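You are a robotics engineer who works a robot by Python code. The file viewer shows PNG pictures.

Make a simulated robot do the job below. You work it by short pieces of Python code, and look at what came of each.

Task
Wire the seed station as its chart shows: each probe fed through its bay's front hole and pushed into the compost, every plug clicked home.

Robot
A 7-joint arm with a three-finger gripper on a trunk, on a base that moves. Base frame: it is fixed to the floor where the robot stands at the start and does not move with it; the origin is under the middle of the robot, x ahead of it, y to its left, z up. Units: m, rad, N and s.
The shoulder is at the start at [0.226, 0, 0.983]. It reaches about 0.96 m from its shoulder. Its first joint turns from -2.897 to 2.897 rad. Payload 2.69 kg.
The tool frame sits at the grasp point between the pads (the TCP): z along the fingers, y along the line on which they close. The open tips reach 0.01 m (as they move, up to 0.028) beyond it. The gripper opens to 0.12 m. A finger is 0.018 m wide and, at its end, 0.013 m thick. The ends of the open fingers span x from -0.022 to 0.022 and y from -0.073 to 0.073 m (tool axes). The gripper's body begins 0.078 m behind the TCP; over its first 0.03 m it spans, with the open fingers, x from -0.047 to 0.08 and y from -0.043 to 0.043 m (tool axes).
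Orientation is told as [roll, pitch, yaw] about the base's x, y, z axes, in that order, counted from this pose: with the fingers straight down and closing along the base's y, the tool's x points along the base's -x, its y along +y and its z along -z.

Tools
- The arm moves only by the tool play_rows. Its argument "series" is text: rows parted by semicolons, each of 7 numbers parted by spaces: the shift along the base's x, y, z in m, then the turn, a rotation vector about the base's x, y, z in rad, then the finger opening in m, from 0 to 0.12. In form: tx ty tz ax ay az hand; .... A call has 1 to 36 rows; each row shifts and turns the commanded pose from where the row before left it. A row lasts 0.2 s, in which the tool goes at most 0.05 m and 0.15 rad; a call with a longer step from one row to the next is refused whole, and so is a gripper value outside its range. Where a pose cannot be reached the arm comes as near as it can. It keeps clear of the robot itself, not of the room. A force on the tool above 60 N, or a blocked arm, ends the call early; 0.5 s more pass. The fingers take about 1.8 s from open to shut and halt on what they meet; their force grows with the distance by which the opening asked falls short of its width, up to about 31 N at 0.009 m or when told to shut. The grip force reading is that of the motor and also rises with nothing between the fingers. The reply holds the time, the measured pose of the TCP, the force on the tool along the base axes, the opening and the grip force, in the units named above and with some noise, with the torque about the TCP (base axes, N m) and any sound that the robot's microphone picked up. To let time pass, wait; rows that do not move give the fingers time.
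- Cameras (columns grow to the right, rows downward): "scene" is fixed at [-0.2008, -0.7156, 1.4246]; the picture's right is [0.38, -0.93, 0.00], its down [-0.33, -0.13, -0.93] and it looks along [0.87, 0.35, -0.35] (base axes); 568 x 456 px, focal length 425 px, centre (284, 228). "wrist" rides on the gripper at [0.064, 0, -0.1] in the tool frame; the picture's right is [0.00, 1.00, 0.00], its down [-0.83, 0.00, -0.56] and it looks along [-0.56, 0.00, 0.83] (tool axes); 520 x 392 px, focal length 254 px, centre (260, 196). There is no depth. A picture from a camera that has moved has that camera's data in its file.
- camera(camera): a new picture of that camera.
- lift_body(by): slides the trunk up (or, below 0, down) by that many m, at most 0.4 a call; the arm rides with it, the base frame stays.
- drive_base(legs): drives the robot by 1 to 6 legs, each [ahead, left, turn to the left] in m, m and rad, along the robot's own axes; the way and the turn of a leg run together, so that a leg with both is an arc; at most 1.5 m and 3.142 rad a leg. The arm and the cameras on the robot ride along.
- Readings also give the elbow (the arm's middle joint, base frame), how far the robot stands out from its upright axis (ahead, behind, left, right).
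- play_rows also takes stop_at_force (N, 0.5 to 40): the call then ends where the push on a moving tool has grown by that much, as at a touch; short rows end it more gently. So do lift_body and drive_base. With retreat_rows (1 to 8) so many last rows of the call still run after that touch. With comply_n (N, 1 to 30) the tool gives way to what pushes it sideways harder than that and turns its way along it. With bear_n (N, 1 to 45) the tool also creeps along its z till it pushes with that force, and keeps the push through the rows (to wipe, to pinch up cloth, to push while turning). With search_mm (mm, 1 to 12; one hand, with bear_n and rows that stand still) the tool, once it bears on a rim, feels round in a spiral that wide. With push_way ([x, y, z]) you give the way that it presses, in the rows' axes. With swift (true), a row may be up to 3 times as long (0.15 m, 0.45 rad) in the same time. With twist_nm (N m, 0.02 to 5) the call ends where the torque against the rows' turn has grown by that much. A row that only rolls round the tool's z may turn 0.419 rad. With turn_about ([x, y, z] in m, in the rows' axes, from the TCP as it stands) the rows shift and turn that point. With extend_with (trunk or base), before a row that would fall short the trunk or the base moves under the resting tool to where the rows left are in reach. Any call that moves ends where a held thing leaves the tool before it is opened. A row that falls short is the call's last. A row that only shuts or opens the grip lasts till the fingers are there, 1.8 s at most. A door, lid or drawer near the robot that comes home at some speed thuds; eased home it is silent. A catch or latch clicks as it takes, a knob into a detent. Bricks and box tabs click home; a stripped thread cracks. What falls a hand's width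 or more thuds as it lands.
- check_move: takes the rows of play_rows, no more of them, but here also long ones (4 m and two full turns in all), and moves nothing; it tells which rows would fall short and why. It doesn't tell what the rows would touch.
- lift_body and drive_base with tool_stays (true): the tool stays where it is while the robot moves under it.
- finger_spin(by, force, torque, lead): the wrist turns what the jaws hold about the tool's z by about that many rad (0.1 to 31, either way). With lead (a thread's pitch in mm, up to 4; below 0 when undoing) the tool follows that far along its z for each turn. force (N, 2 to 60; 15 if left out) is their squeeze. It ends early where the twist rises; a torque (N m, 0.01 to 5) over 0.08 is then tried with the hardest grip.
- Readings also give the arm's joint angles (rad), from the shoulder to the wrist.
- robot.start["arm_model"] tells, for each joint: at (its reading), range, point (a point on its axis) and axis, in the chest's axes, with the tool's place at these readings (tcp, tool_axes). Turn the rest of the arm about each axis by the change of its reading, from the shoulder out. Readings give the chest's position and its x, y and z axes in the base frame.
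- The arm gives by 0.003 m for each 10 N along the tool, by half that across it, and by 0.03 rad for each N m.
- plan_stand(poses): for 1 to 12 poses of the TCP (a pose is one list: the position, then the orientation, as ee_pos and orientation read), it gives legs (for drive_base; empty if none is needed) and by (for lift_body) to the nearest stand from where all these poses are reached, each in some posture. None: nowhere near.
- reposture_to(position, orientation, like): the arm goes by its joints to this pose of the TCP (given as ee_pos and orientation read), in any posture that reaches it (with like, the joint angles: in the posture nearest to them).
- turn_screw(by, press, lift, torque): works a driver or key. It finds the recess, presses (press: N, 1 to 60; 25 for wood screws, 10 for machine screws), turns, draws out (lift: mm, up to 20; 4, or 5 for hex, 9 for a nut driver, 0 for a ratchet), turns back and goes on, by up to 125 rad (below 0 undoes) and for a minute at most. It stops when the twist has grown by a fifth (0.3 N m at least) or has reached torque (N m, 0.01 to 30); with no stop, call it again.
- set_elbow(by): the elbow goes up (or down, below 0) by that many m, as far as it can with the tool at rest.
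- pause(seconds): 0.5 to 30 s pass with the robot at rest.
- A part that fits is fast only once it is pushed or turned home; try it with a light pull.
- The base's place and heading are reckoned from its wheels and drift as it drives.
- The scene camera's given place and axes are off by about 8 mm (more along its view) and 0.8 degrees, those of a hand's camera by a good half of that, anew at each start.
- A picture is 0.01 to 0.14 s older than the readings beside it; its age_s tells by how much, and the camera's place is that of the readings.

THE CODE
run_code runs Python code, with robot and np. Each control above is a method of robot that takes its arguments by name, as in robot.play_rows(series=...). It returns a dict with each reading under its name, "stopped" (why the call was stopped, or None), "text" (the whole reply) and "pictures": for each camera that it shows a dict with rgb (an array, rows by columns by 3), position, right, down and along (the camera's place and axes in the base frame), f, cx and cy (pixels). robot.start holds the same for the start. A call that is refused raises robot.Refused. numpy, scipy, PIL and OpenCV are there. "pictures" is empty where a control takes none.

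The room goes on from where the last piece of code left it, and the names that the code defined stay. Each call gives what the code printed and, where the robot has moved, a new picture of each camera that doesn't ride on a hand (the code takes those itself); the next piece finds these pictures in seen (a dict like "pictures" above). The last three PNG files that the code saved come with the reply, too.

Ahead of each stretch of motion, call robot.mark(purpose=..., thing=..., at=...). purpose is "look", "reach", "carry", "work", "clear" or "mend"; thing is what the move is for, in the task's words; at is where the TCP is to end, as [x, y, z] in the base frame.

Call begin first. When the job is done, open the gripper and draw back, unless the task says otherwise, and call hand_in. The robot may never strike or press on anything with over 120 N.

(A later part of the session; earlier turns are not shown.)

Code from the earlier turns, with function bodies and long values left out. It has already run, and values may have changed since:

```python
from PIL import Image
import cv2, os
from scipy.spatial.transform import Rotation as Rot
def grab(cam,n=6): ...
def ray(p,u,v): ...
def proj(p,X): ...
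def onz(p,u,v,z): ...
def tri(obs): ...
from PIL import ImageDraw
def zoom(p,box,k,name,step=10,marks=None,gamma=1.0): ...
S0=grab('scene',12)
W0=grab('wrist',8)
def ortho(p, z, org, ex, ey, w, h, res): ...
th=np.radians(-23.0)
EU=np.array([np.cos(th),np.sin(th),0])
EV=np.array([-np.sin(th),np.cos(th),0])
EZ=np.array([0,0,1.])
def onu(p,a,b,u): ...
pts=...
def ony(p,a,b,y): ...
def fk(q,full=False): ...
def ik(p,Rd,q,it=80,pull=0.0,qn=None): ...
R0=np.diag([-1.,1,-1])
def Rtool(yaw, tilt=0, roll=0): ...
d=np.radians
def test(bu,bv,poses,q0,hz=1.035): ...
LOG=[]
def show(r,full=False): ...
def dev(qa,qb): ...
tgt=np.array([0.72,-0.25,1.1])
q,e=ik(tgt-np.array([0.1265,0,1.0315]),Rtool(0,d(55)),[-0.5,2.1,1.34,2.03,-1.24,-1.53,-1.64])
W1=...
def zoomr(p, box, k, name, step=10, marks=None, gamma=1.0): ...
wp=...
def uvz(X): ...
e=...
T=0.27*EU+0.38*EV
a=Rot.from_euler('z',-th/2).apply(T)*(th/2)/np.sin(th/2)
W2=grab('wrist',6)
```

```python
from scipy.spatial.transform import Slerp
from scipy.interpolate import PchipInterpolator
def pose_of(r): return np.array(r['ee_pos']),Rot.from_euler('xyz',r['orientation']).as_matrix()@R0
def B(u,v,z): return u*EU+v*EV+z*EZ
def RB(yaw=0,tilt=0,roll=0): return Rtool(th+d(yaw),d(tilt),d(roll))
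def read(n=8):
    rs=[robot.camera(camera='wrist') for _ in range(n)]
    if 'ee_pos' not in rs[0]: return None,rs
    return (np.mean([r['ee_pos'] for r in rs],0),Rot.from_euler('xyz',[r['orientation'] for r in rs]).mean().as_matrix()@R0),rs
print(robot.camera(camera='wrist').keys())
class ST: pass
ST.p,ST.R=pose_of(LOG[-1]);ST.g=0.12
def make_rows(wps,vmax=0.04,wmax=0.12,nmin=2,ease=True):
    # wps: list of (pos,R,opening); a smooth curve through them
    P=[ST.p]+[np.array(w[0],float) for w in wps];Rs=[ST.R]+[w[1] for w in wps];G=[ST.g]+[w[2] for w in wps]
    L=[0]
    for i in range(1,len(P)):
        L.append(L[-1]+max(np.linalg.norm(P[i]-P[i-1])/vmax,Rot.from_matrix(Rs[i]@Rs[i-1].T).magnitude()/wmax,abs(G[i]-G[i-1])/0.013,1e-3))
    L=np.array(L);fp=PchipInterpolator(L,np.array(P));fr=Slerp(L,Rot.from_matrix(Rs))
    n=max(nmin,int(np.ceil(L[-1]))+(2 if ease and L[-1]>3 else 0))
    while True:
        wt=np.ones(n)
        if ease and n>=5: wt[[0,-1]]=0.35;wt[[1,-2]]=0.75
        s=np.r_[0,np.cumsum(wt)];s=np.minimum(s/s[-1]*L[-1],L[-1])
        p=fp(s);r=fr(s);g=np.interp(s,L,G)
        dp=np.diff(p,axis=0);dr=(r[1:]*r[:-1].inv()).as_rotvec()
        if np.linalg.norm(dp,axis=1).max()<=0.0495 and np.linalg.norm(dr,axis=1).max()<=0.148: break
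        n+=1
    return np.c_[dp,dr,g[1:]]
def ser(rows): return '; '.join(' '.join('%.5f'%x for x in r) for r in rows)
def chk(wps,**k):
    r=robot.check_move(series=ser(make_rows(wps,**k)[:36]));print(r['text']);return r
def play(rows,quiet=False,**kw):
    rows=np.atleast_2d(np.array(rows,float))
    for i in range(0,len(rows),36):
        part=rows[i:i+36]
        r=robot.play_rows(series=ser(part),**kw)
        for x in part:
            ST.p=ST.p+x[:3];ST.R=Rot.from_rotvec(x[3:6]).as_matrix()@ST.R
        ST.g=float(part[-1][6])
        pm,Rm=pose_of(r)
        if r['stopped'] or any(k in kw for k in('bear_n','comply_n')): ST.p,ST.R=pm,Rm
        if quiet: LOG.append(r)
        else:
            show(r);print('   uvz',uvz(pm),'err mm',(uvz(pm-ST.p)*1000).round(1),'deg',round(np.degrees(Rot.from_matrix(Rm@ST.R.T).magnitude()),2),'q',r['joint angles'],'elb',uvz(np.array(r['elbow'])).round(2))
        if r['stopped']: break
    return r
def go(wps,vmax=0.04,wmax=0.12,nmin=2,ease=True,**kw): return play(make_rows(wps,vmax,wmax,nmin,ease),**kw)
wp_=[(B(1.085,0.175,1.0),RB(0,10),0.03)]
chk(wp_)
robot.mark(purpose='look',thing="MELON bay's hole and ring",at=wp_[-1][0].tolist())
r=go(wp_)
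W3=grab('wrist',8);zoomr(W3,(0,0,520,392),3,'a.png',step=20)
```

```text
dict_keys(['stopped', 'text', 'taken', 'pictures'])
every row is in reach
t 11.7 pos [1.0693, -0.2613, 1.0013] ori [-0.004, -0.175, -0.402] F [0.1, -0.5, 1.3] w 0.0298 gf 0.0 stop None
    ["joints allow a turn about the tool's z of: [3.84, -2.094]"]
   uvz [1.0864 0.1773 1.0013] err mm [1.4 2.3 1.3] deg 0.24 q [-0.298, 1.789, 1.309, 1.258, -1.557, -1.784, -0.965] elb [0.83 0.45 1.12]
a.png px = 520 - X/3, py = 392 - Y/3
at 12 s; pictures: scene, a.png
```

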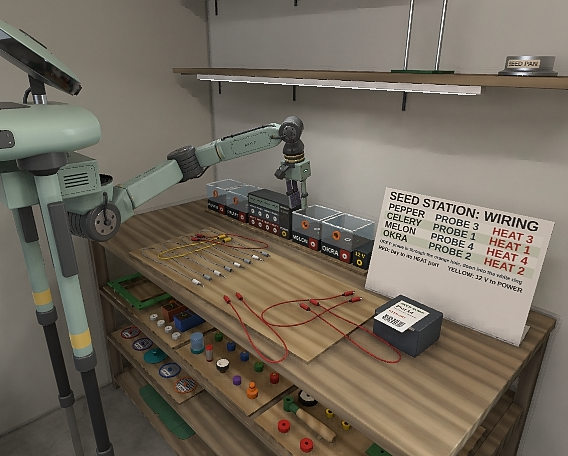

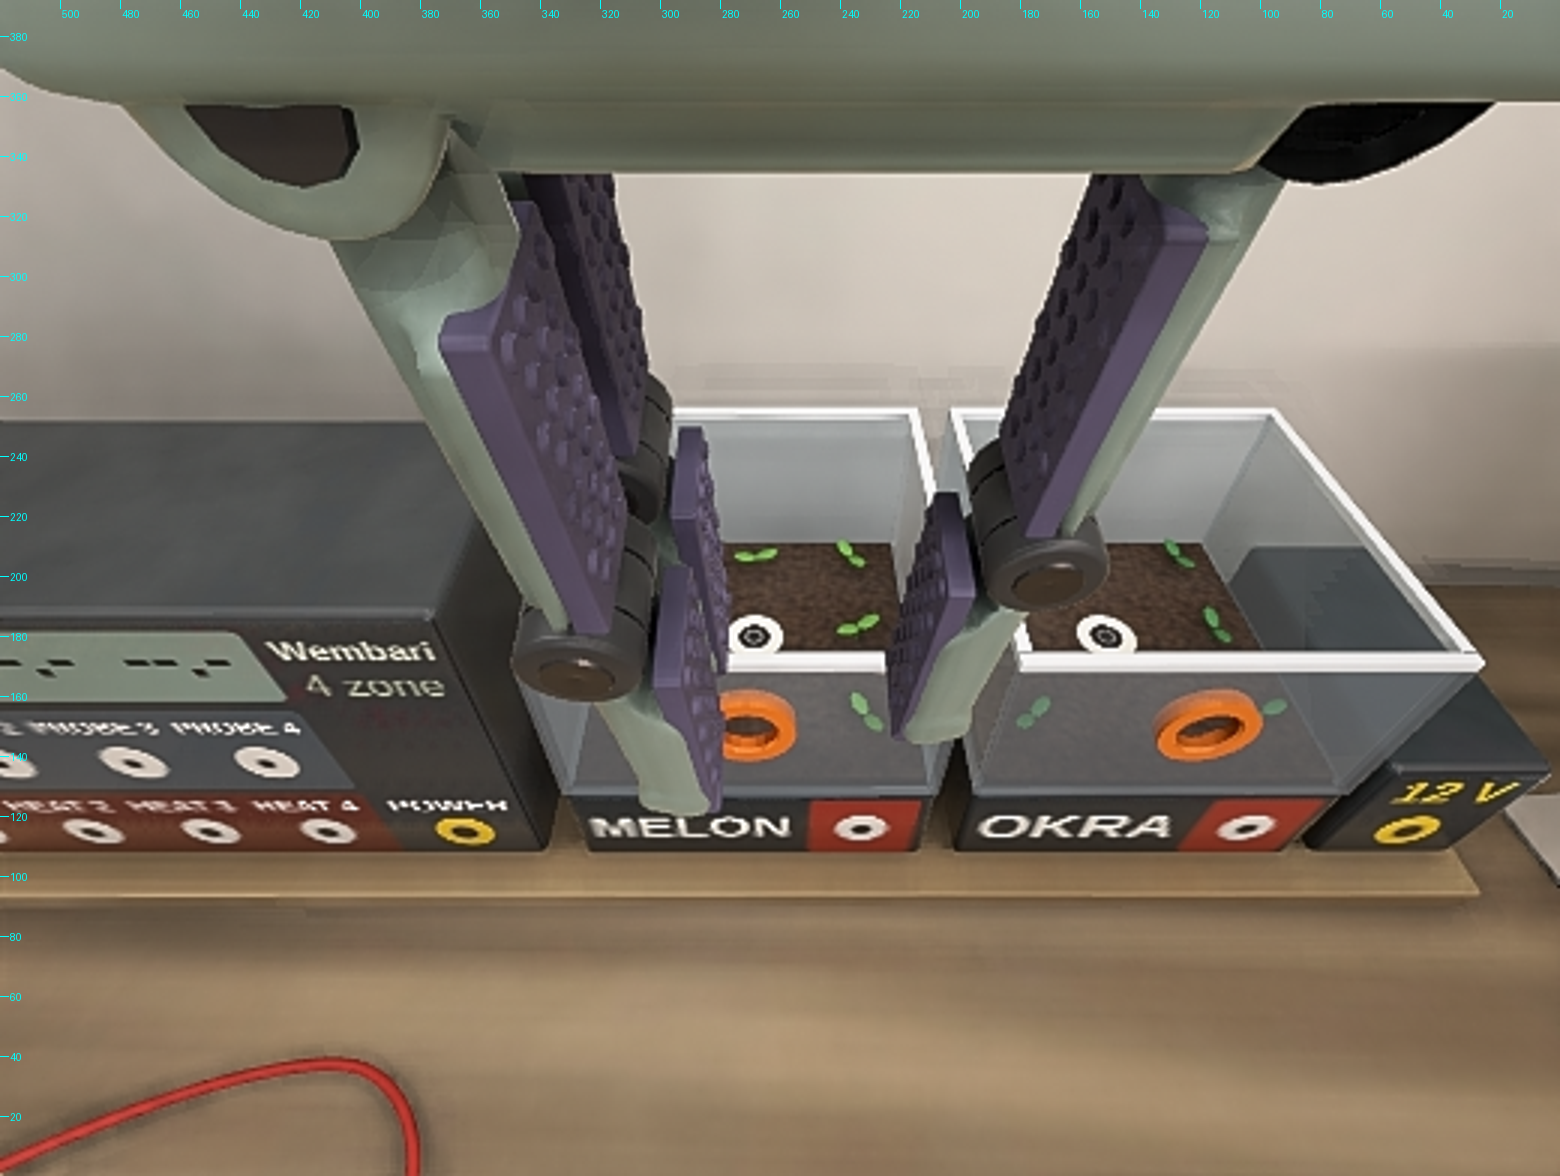

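```python
print('bench edge',uvz(onz(W0,190,274,0.812)),'board',uvz(onz(W0,190,287.5,0.82)))
# lower shelf items seen by both cameras
for n,a,b in [('teal',(155,355),(287,196)),('dome',(197,337),(172,200))]:
    X,e=tri([(S0,*a),(W0,*b)]);print(n,uvz(X),e)
for z in (0.40,0.45,0.5): print(z,uvz(onz(W0,260,163,z)))
print('floor leg',uvz(onz(W0,345,168,0.0)),uvz(onz(W0,330,165,0.1)))
zoomr(W3,(60,95,210,200),11,'a.png');zoomr(W3,(200,95,520,200),5,'b.png')
S3=grab('scene',8);zoom(S3,(260,105,340,225),10,'c.png')
```

```text
bench edge [0.631  0.3593 0.812 ] board [0.6505 0.3663 0.82  ]
teal [0.7056 0.5986 0.3667] [0.0031805056277725728, 0.00318050562777256]
dome [0.699  0.2813 0.6   ] [0.014833331565740064, 0.014833331565740331]
0.4 [0.6119 0.4629 0.4   ]
0.45 [0.5891 0.4531 0.45  ]
0.5 [0.5663 0.4433 0.5   ]
floor leg [0.661  0.9155 0.    ] [0.641  0.7949 0.1   ]
a.png px = 210 - X/11, py = 200 - Y/11
b.png px = 520 - X/5, py = 200 - Y/5
at 12 s; pictures: a.png, b.png, c.png
```

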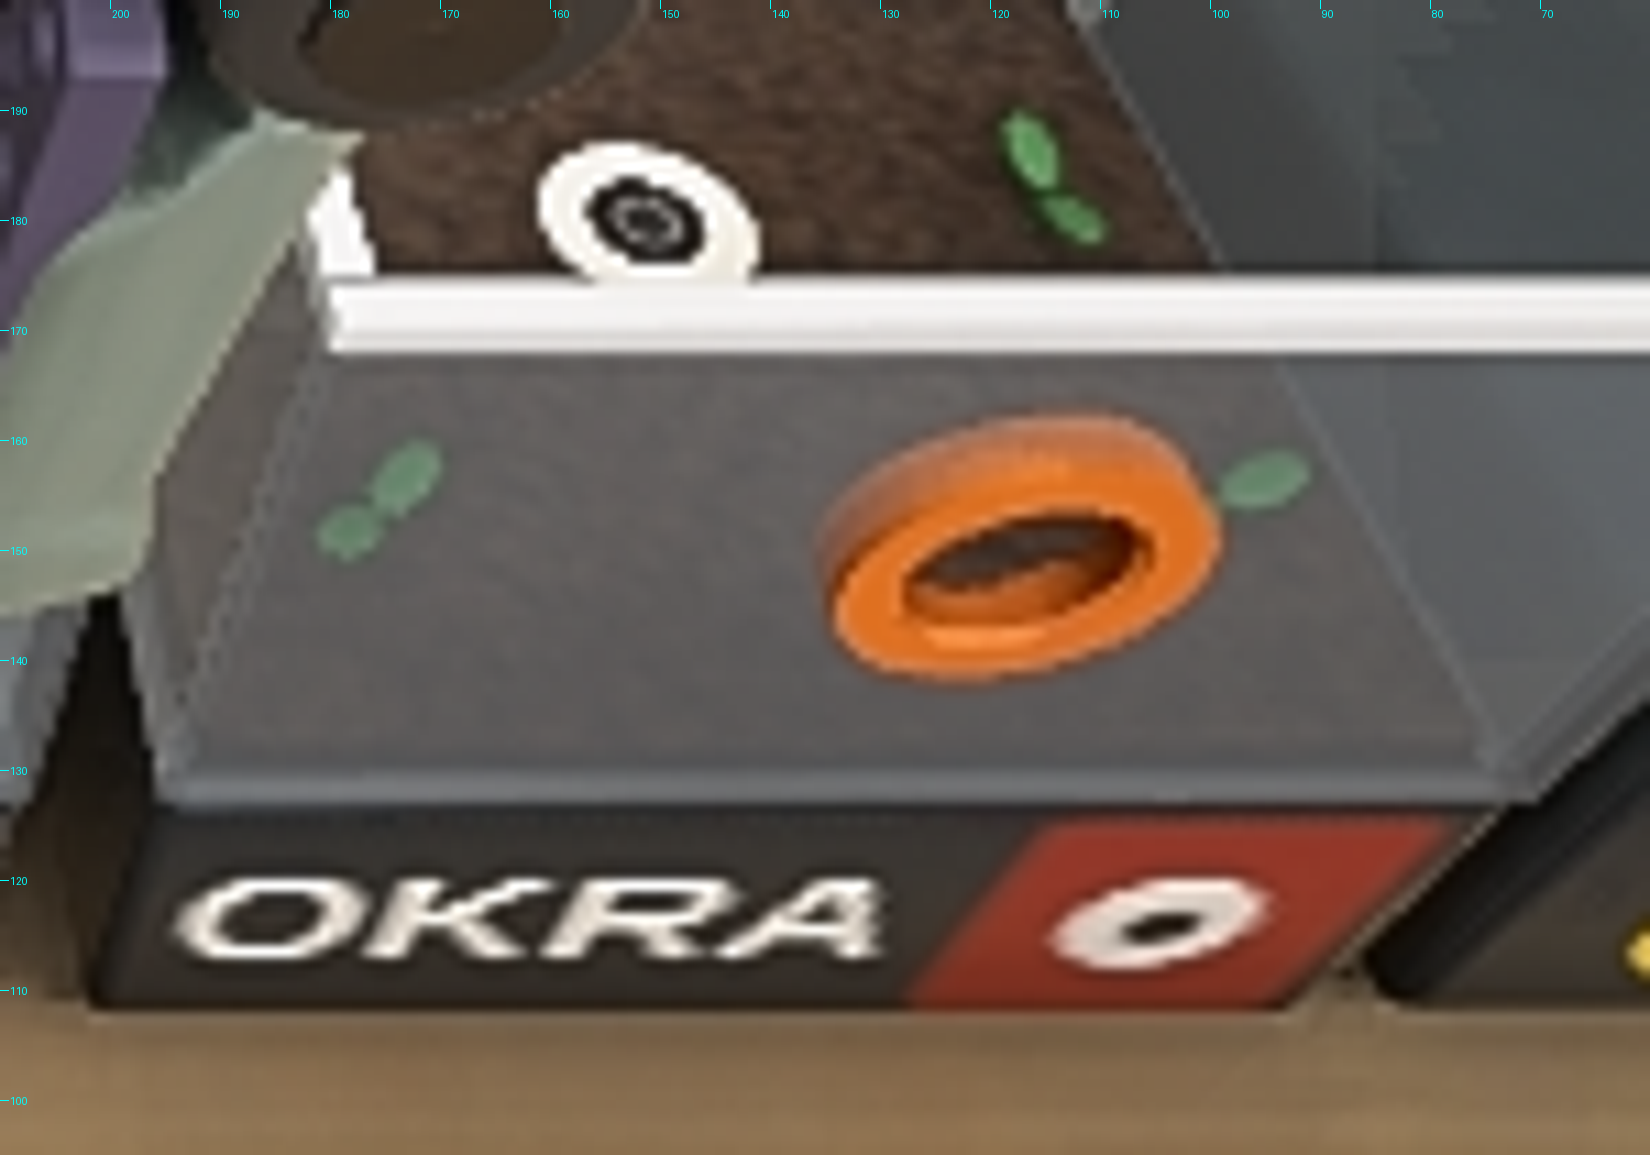

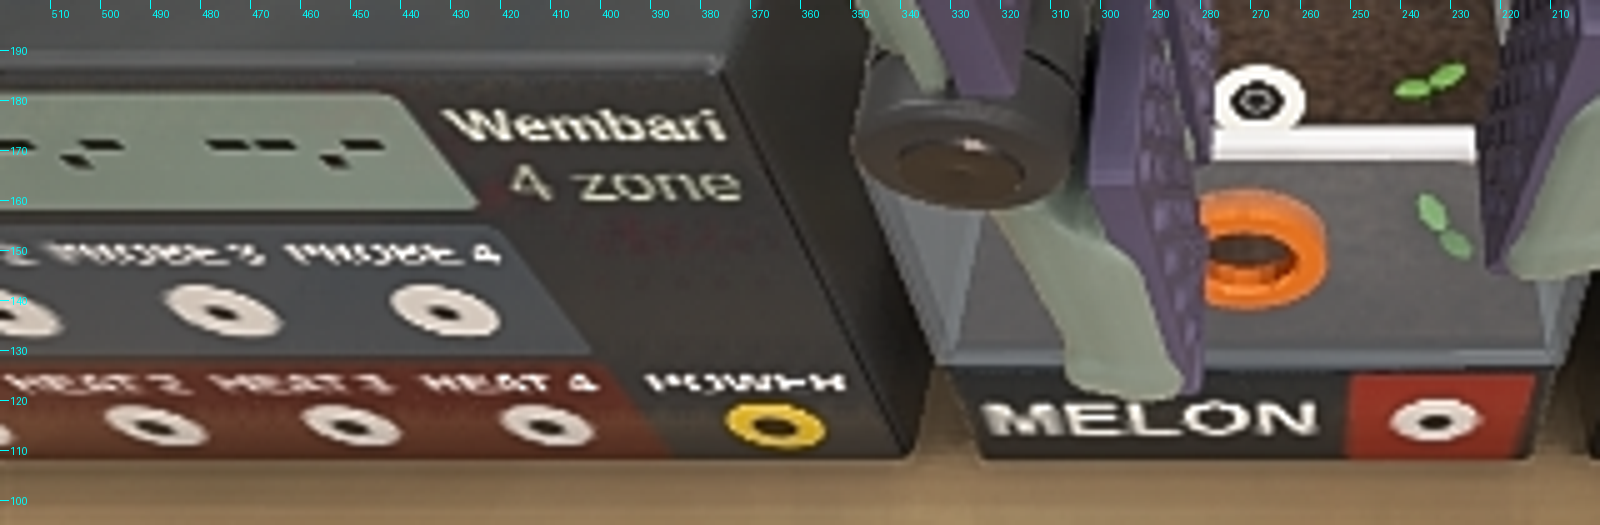

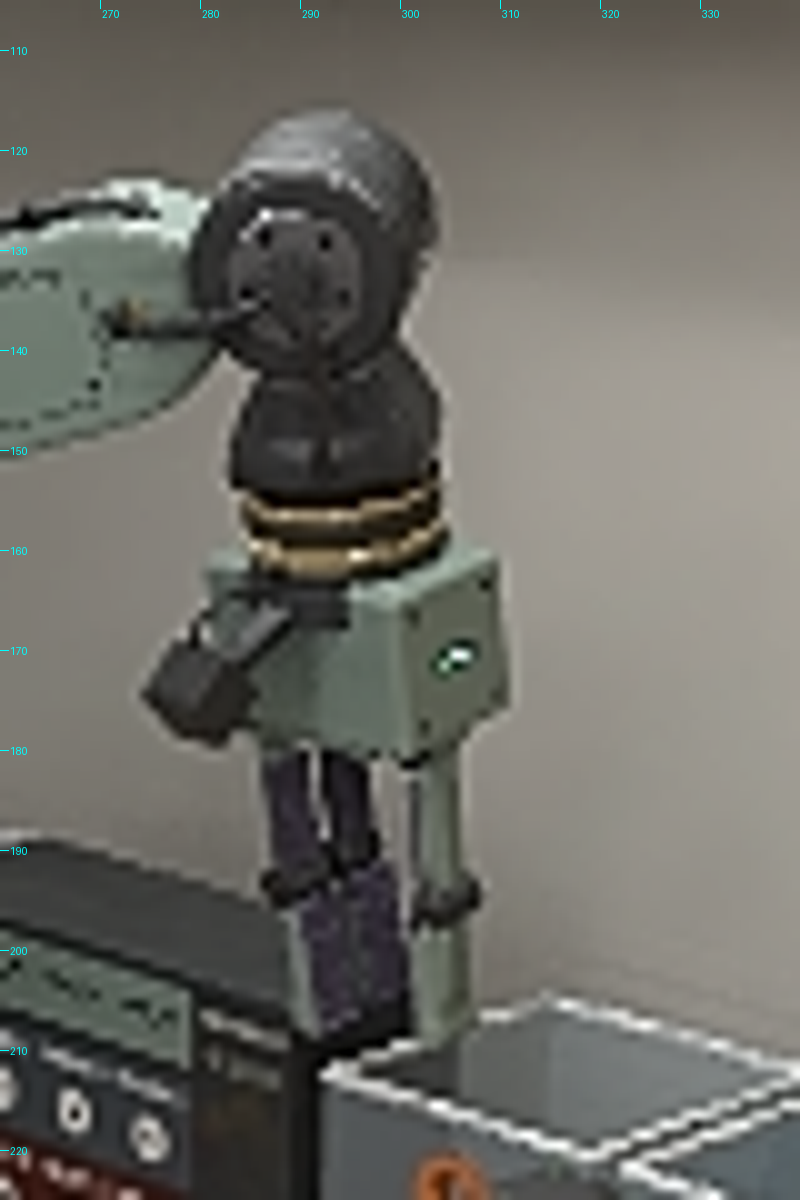

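```python
def sync(r):
    ST.p,ST.R=pose_of(r)
def base_uv(r):
    b=r['robot x, y, heading'];return uvz(np.array([b[0],b[1],0]))[:2],round(np.degrees(b[2]),2)
VIEWS={}
def shot(name,n=8):
    p=grab('wrist',n);p['base']=ST.base;p['r']=LOG[-1];VIEWS[name]=p;return p
W1['base']=0;W2['base']=1;W3['base']=1;VIEWS.update(W1=W1,W2=W2,W3=W3)
robot.mark(purpose='reach',thing='probe for MELON',at=B(0.93,0.31,0.85).tolist())
r=show(robot.drive_base(legs=[[0.04,-0.15,0]],tool_stays=True),True);sync(r);print(base_uv(r));ST.base=2
W4=shot('W4')
r=go([(B(0.99,0.25,0.96),RB(-40,10),0.03)])
W5=shot('W5');zoomr(W5,(0,0,520,392),3,'a.png',step=20)
```

```text
time_s: 15.5
ee_pos: [1.0691, -0.2607, 1.0006]
orientation: [-0.001, -0.178, -0.402]
contact_force: [0.0, 0.2, 0.1]
moment: [0.04, 0.0, -0.02]
grip_width: 0.0298
grip_force: 0.0
joint angles: [-0.7, 1.735, 1.208, 1.59, -1.606, -1.817, -0.904]
elbow: [0.9218, 0.0759, 1.099]
trunk travel left (down, up): [-0.607, 0.006]
robot x, y, heading: [0.3666, 0.0893, -0.399]
stands out: [0.812, 0.306, 0.306, 0.306]
chest position: [0.4841, 0.0406, 1.0295]
chest axes: [[0.922, -0.3872, -0.0001], [0.3872, 0.922, 0.0001], [0.0, -0.0001, 1.0]]
(array([0.3026, 0.2254]), np.float64(-22.86))
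t 17.4 pos [1.0095, -0.1562, 0.9589] ori [0.003, -0.179, -1.1] F [-0.2, -0.4, 0.5] w 0.0298 gf 0.0 stop None
    ["joints allow a turn about the tool's z of: [3.142, -2.793]"]
   uvz [0.9903 0.2507 0.9589] err mm [ 0.3  0.7 -1.1] deg 0.31 q [-1.08, 1.656, 1.19, 1.957, -1.761, -1.714, -0.216] elb [0.73 0.53 1.07]
a.png px = 520 - X/3, py = 392 - Y/3
at 17 s; pictures: scene, a.png
```

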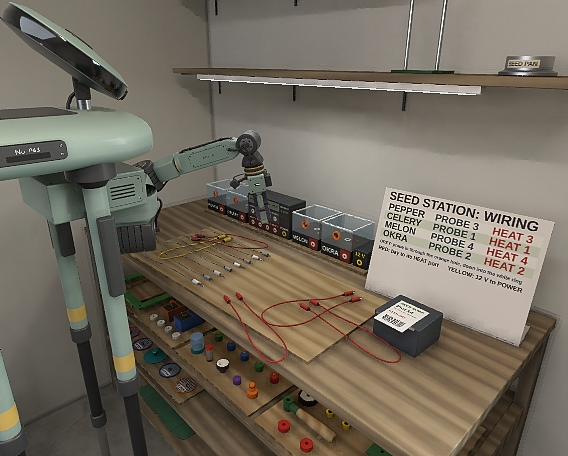

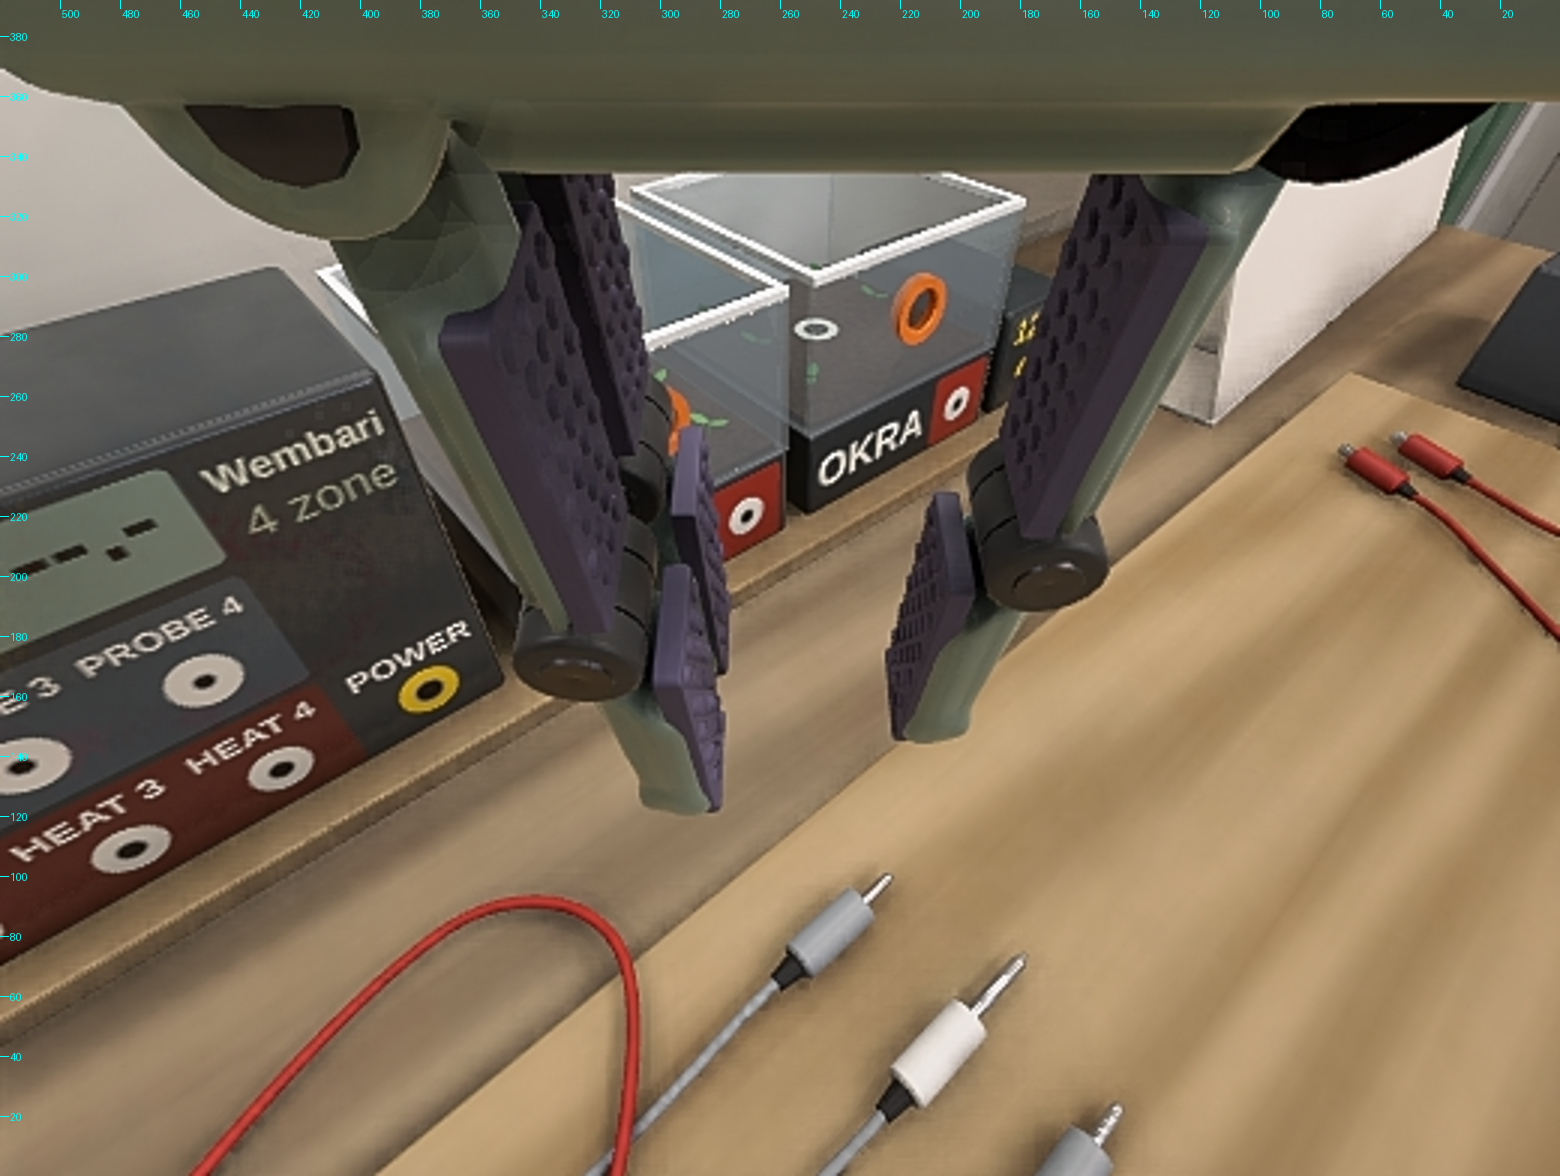

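```python
def R3(X,Y,k=3,x1=520,y1=392): return (x1-X/k,y1-Y/k)
for n,a in [('tip',(1025,955)),('bf',(971,1011)),('br',(908,1092)),('rel',(884,1118)),('cab',(828,1174)),('gtip',(890,876)),('gbf',(862,900)),('gbr',(803,963)),('grel',(779,984))]:
    print(n,uvz(onz(W5,*R3(*a),0.8265)))
robot.mark(purpose='reach',thing='probe for MELON',at=B(0.93,0.31,0.85).tolist())
r=go([(B(0.93,0.30,0.895),RB(-88,0),0.024)])
W6=shot('W6');zoomr(W6,(0,0,520,392),3,'a.png',step=20)
```

```text
tip [0.9416 0.2037 0.8265]
bf [0.9419 0.2258 0.8265]
br [0.94   0.2514 0.8265]
rel [0.94   0.2597 0.8265]
cab [0.9406 0.2772 0.8265]
gtip [0.9806 0.2163 0.8265]
gbf [0.9808 0.2274 0.8265]
gbr [0.9788 0.2516 0.8265]
grel [0.9789 0.26   0.8265]
t 19.9 pos [0.9733, -0.0877, 0.896] ori [-0.001, -0.007, -1.935] F [0.2, -0.5, 0.4] w 0.0238 gf 0.0 stop None
    ["joints allow a turn about the tool's z of: [2.269, -3.316]"]
   uvz [0.9302 0.2996 0.896 ] err mm [ 0.2 -0.4  1. ] deg 0.43 q [-1.243, 1.696, 1.358, 2.098, -1.792, -1.688, 0.658] elb [0.68 0.56 1.08]
a.png px = 520 - X/3, py = 392 - Y/3
at 20 s; pictures: scene, a.png
```

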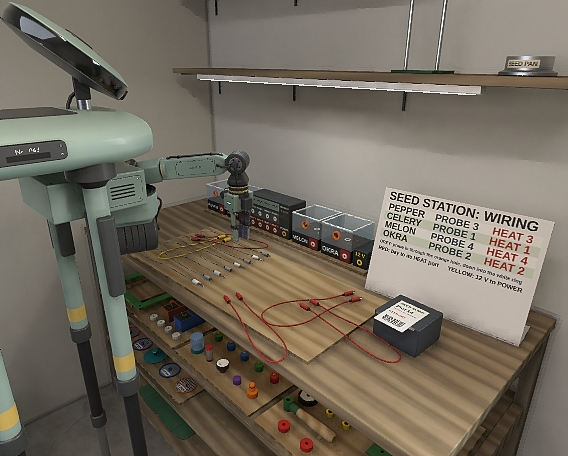

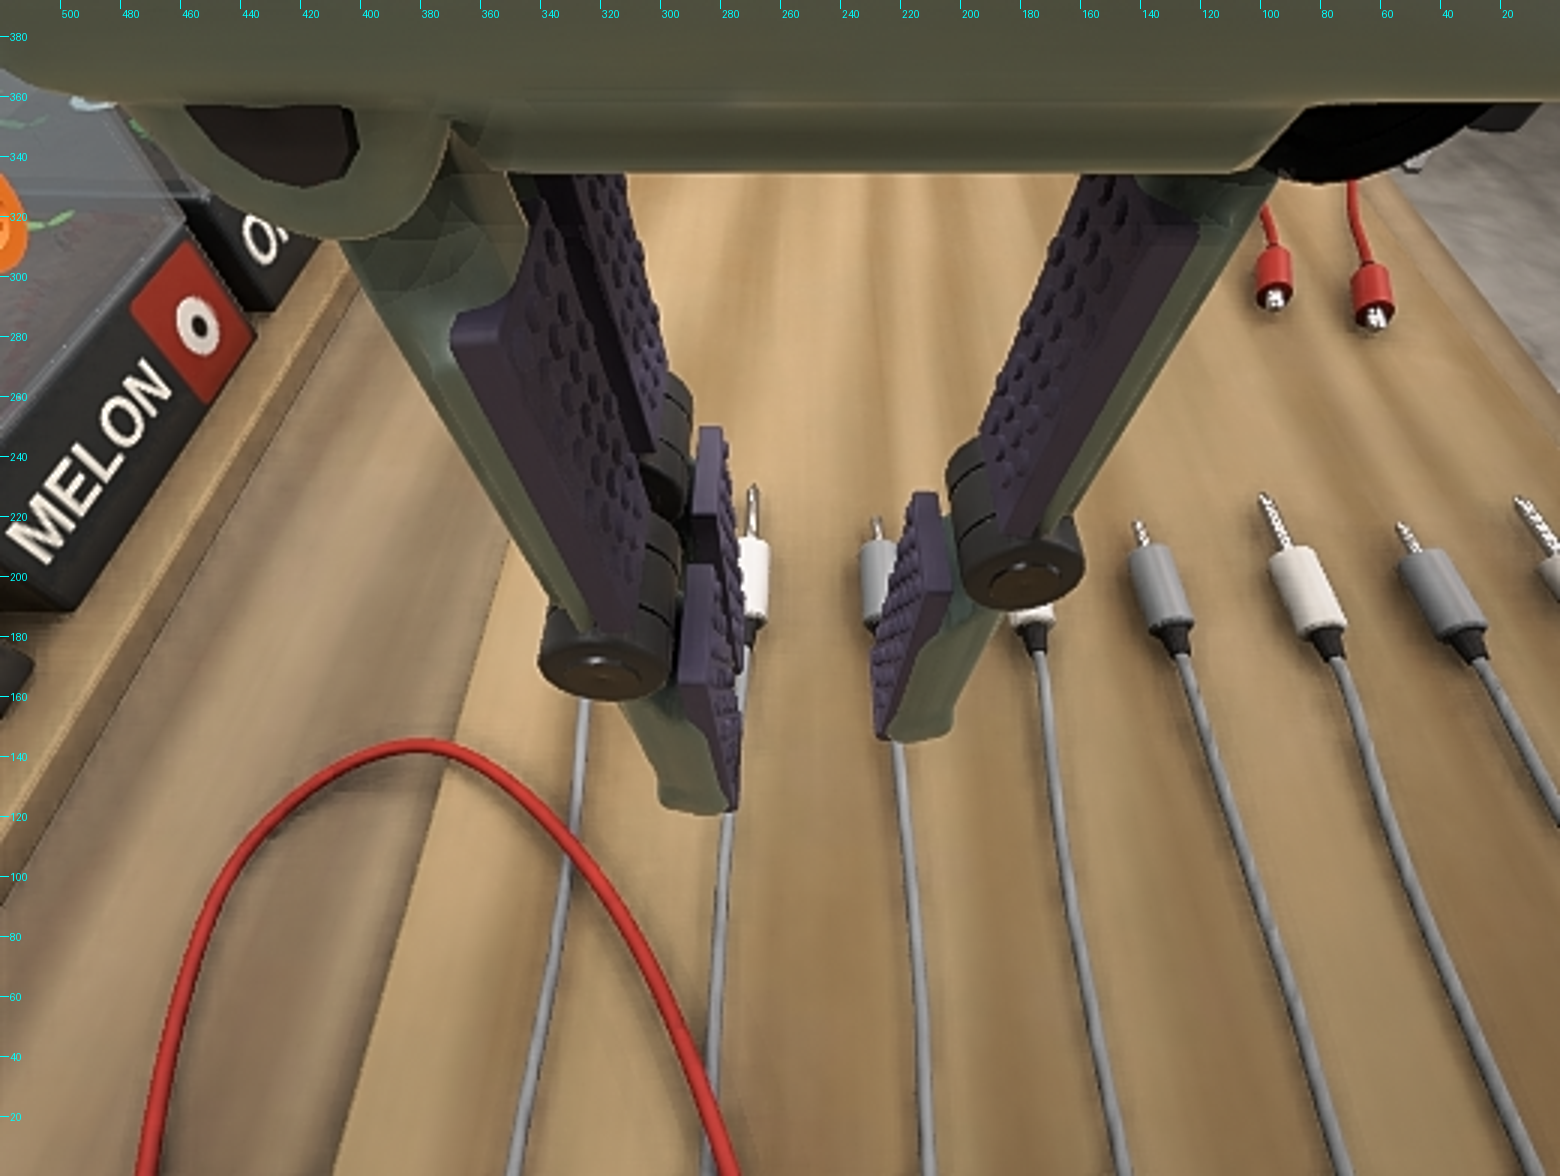

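```python
from scipy.optimize import least_squares
from scipy import ndimage as ndi
# station frame: a (into the station), b (left), c (up) ; pose = (u,v,yaw) in the bench frame
ST.mount=np.zeros(6)
def corr(p,m=None):
    m=ST.mount if m is None else m
    Rc=np.c_[p['right'],p['down'],p['along']];U,_,Vt=np.linalg.svd(Rc);Rc=U@Vt
    Rn=Rc@Rot.from_rotvec(m[3:6]).as_matrix()
    q=dict(p);q['position']=np.array(p['position'])+Rc@m[:3];q['right'],q['down'],q['along']=Rn.T
    return q
def ring_px(p,px,n_vec,rad=0.0095,kind='white',dbg=None):
    # refine the pixel of a ring's centre; px is a guess, X0 its 3D guess
    X0,px=px
    o,dv=ray(p,*px);X=o+dv*((X0-o)@n_vec)/(dv@n_vec)
    e1=EV if abs(n_vec@EV)<.9 else EU;e1=e1-n_vec*(e1@n_vec);e1/=np.linalg.norm(e1);e2=np.cross(n_vec,e1)
    for it in range(3):
        g=np.arange(-1.45*rad,1.45*rad+1e-9,rad/20);A,Bq=np.meshgrid(g,g)
        uv=proj(p,X+A[...,None]*e1+Bq[...,None]*e2)-.5
        im=cv2.remap(p['rgb'].astype(np.float32),uv[...,0].astype(np.float32),uv[...,1].astype(np.float32),cv2.INTER_LINEAR)
        ch=im[...,1]
        rr=np.hypot(A,Bq)
        hi=np.median(ch[(rr>.55*rad)&(rr<.8*rad)]);lo=np.median(ch[(rr>1.25*rad)&(rr<1.4*rad)])
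        m=ndi.binary_fill_holes(ch>(hi+lo)/2);lab,_=ndi.label(m);l=lab[len(g)//2,len(g)//2]
        if l==0: return None
        m=lab==l
        X=X+A[m].mean()*e1+Bq[m].mean()*e2
    r=np.sqrt(m.sum()/np.pi)*rad/20;ec=np.sqrt(A[m].var()/Bq[m].var())
    return proj(p,X),r,ec
NOM=dict(v12=(1.115,-0.04,0.845),sO=(1.115,0.016,0.845),sM=(1.115,0.152,0.845),pw=(1.115,0.29,0.845),h4=(1.115,0.338,0.845),h3=(1.115,0.38,0.845),h2=(1.115,0.422,0.845),h1=(1.115,0.464,0.845),
 p4=(1.115,0.338,0.891),p3=(1.115,0.38,0.891),p2=(1.115,0.422,0.891),p1=(1.115,0.464,0.891),sC=(1.115,0.53,0.845),sP=(1.115,0.666,0.845),rO=(1.175,0.053,0.87),rM=(1.175,0.189,0.87))
g3=dict(v12=(1407,829),sO=(1246,828),sM=(861,828),pw=(466,831),h4=(329,831),h3=(211,831),h2=(94,831),p4=(267,762),p3=(134,762))
g5=dict(sO=(956,403),sM=(746,516),pw=(428,689),h4=(281,769),h3=(131,849),p4=(204,681),rO=(816,328))
g6=dict(sM=(198,325))
OBS=[]
def addobs(vn,k,px,nv=None,rad=0.0095):
    nv=(EZ if k[0]=='r' else EU)
    o=ring_px(corr(VIEWS[vn]),(B(*NOM[k]),px),nv,0.011 if k[0]=='r' else rad)
    if o is None: print(vn,k,'none');return
    print(vn,k,o[0].round(2),'shift',(o[0]-px).round(1),'r %.4f ec %.2f'%o[1:]);OBS.append((vn,k,o[0],0.25))
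for k,a in g3.items():
    addobs('W3',k,np.array(R3(*a)));addobs('W4',k,np.array(R3(*a)))
for k,a in g5.items(): addobs('W5',k,np.array(R3(*a)))
for k,a in g6.items(): addobs('W6',k,np.array(R3(*a)))
for k,a in wp.items():
    if k in NOM: addobs('W1',k,np.array(a)/3)
zoomr(W6,(0,160,150,310),9,'a.png');zoomr(W5,(130,0,290,110),10,'b.png');zoomr(W6,(150,100,350,260),8,'c.png')
```

```text
W3 v12 [ 50.9  115.24] shift [-0.1 -0.4] r 0.0089 ec 0.98
W4 v12 [ 51.3 115.1] shift [ 0.3 -0.6] r 0.0088 ec 1.01
W3 sO [104.62 116.04] shift [-0.  0.] r 0.0080 ec 0.96
W4 sO [105.08 115.92] shift [ 0.4 -0.1] r 0.0080 ec 0.97
W3 sM [232.92 115.99] shift [-0.1 -0. ] r 0.0082 ec 0.94
W4 sM [233.68 115.84] shift [ 0.7 -0.2] r 0.0081 ec 0.96
W3 pw [364.79 114.85] shift [ 0.1 -0.2] r 0.0089 ec 1.01
W4 pw [365.75 114.65] shift [ 1.1 -0.3] r 0.0090 ec 0.98
W3 h4 [410.46 114.81] shift [ 0.1 -0.2] r 0.0081 ec 0.95
W4 h4 [411.5  114.63] shift [ 1.2 -0.4] r 0.0081 ec 1.01
W3 h3 [449.6  114.83] shift [-0.1 -0.2] r 0.0082 ec 1.00
W4 h3 [450.63 114.57] shift [ 1.  -0.4] r 0.0081 ec 1.02
W3 h2 [488.78 114.79] shift [ 0.1 -0.2] r 0.0082 ec 1.00
W4 h2 [489.85 114.52] shift [ 1.2 -0.5] r 0.0081 ec 1.03
W3 p4 [430.82 137.69] shift [-0.2 -0.3] r 0.0081 ec 0.98
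W4 p4 [432.   137.66] shift [ 1.  -0.3] r 0.0080 ec 1.00
W3 p3 [475.34 137.66] shift [ 0.  -0.3] r 0.0081 ec 0.98
W4 p3 [476.48 137.64] shift [ 1.2 -0.4] r 0.0081 ec 0.98
W5 sO [201.06 257.51] shift [-0.3 -0.2] r 0.0085 ec 1.01
W5 sM [271.21 220.11] shift [-0.1  0.1] r 0.0085 ec 1.00
W5 pw [376.75 162.23] shift [-0.6 -0.1] r 0.0094 ec 0.99
W5 h4 [426.07 135.77] shift [-0.3  0.1] r 0.0084 ec 0.98
W5 h3 [475.94 108.98] shift [-0.4 -0. ] r 0.0085 ec 0.98
W5 p4 [451.65 165.02] shift [-0.3  0. ] r 0.0084 ec 0.99
W5 rO [247.82 282.31] shift [-0.2 -0.4] r 0.0103 ec 0.98
W6 sM [453.93 283.24] shift [-0.1 -0.4] r 0.0084 ec 1.00
W1 v12 [121.51  37.19] shift [0.5 0.5] r 0.0098 ec 1.01
W1 sO [158.86  46.57] shift [-0.1  0.2] r 0.0088 ec 0.99
W1 sM [233.07  62.78] shift [0.1 0.4] r 0.0088 ec 1.00
W1 pw [294.73  75.44] shift [0.4 0.4] r 0.0097 ec 1.00
W1 h4 [313.22  79.44] shift [0.2 0.4] r 0.0087 ec 1.05
W1 h3 [328.15  82.75] shift [0.1 0.4] r 0.0087 ec 1.00
W1 h2 [342.36  85.9 ] shift [0.  0.2] r 0.0088 ec 0.98
W1 h1 [355.81  88.82] shift [0.1 0.5] r 0.0089 ec 1.05
W1 p4 [313.2   99.36] shift [0.2 0.4] r 0.0087 ec 1.03
W1 p3 [328.14 102.16] shift [0.1 0.2] r 0.0088 ec 0.96
W1 p2 [342.36 104.75] shift [0.  0.1] r 0.0087 ec 0.99
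W1 p1 [355.84 107.35] shift [0.2 0.3] r 0.0088 ec 1.04
W1 sC [375.85  94.14] shift [0.2 0.1] r 0.0089 ec 1.04
W1 sP [412.56 102.15] shift [-0.1  0.5] r 0.0091 ec 1.09
a.png px = 150 - X/9, py = 310 - Y/9
b.png px = 290 - X/10, py = 110 - Y/10
c.png px = 350 - X/8, py = 260 - Y/8
at 20 s; pictures: a.png, b.png, c.png
```

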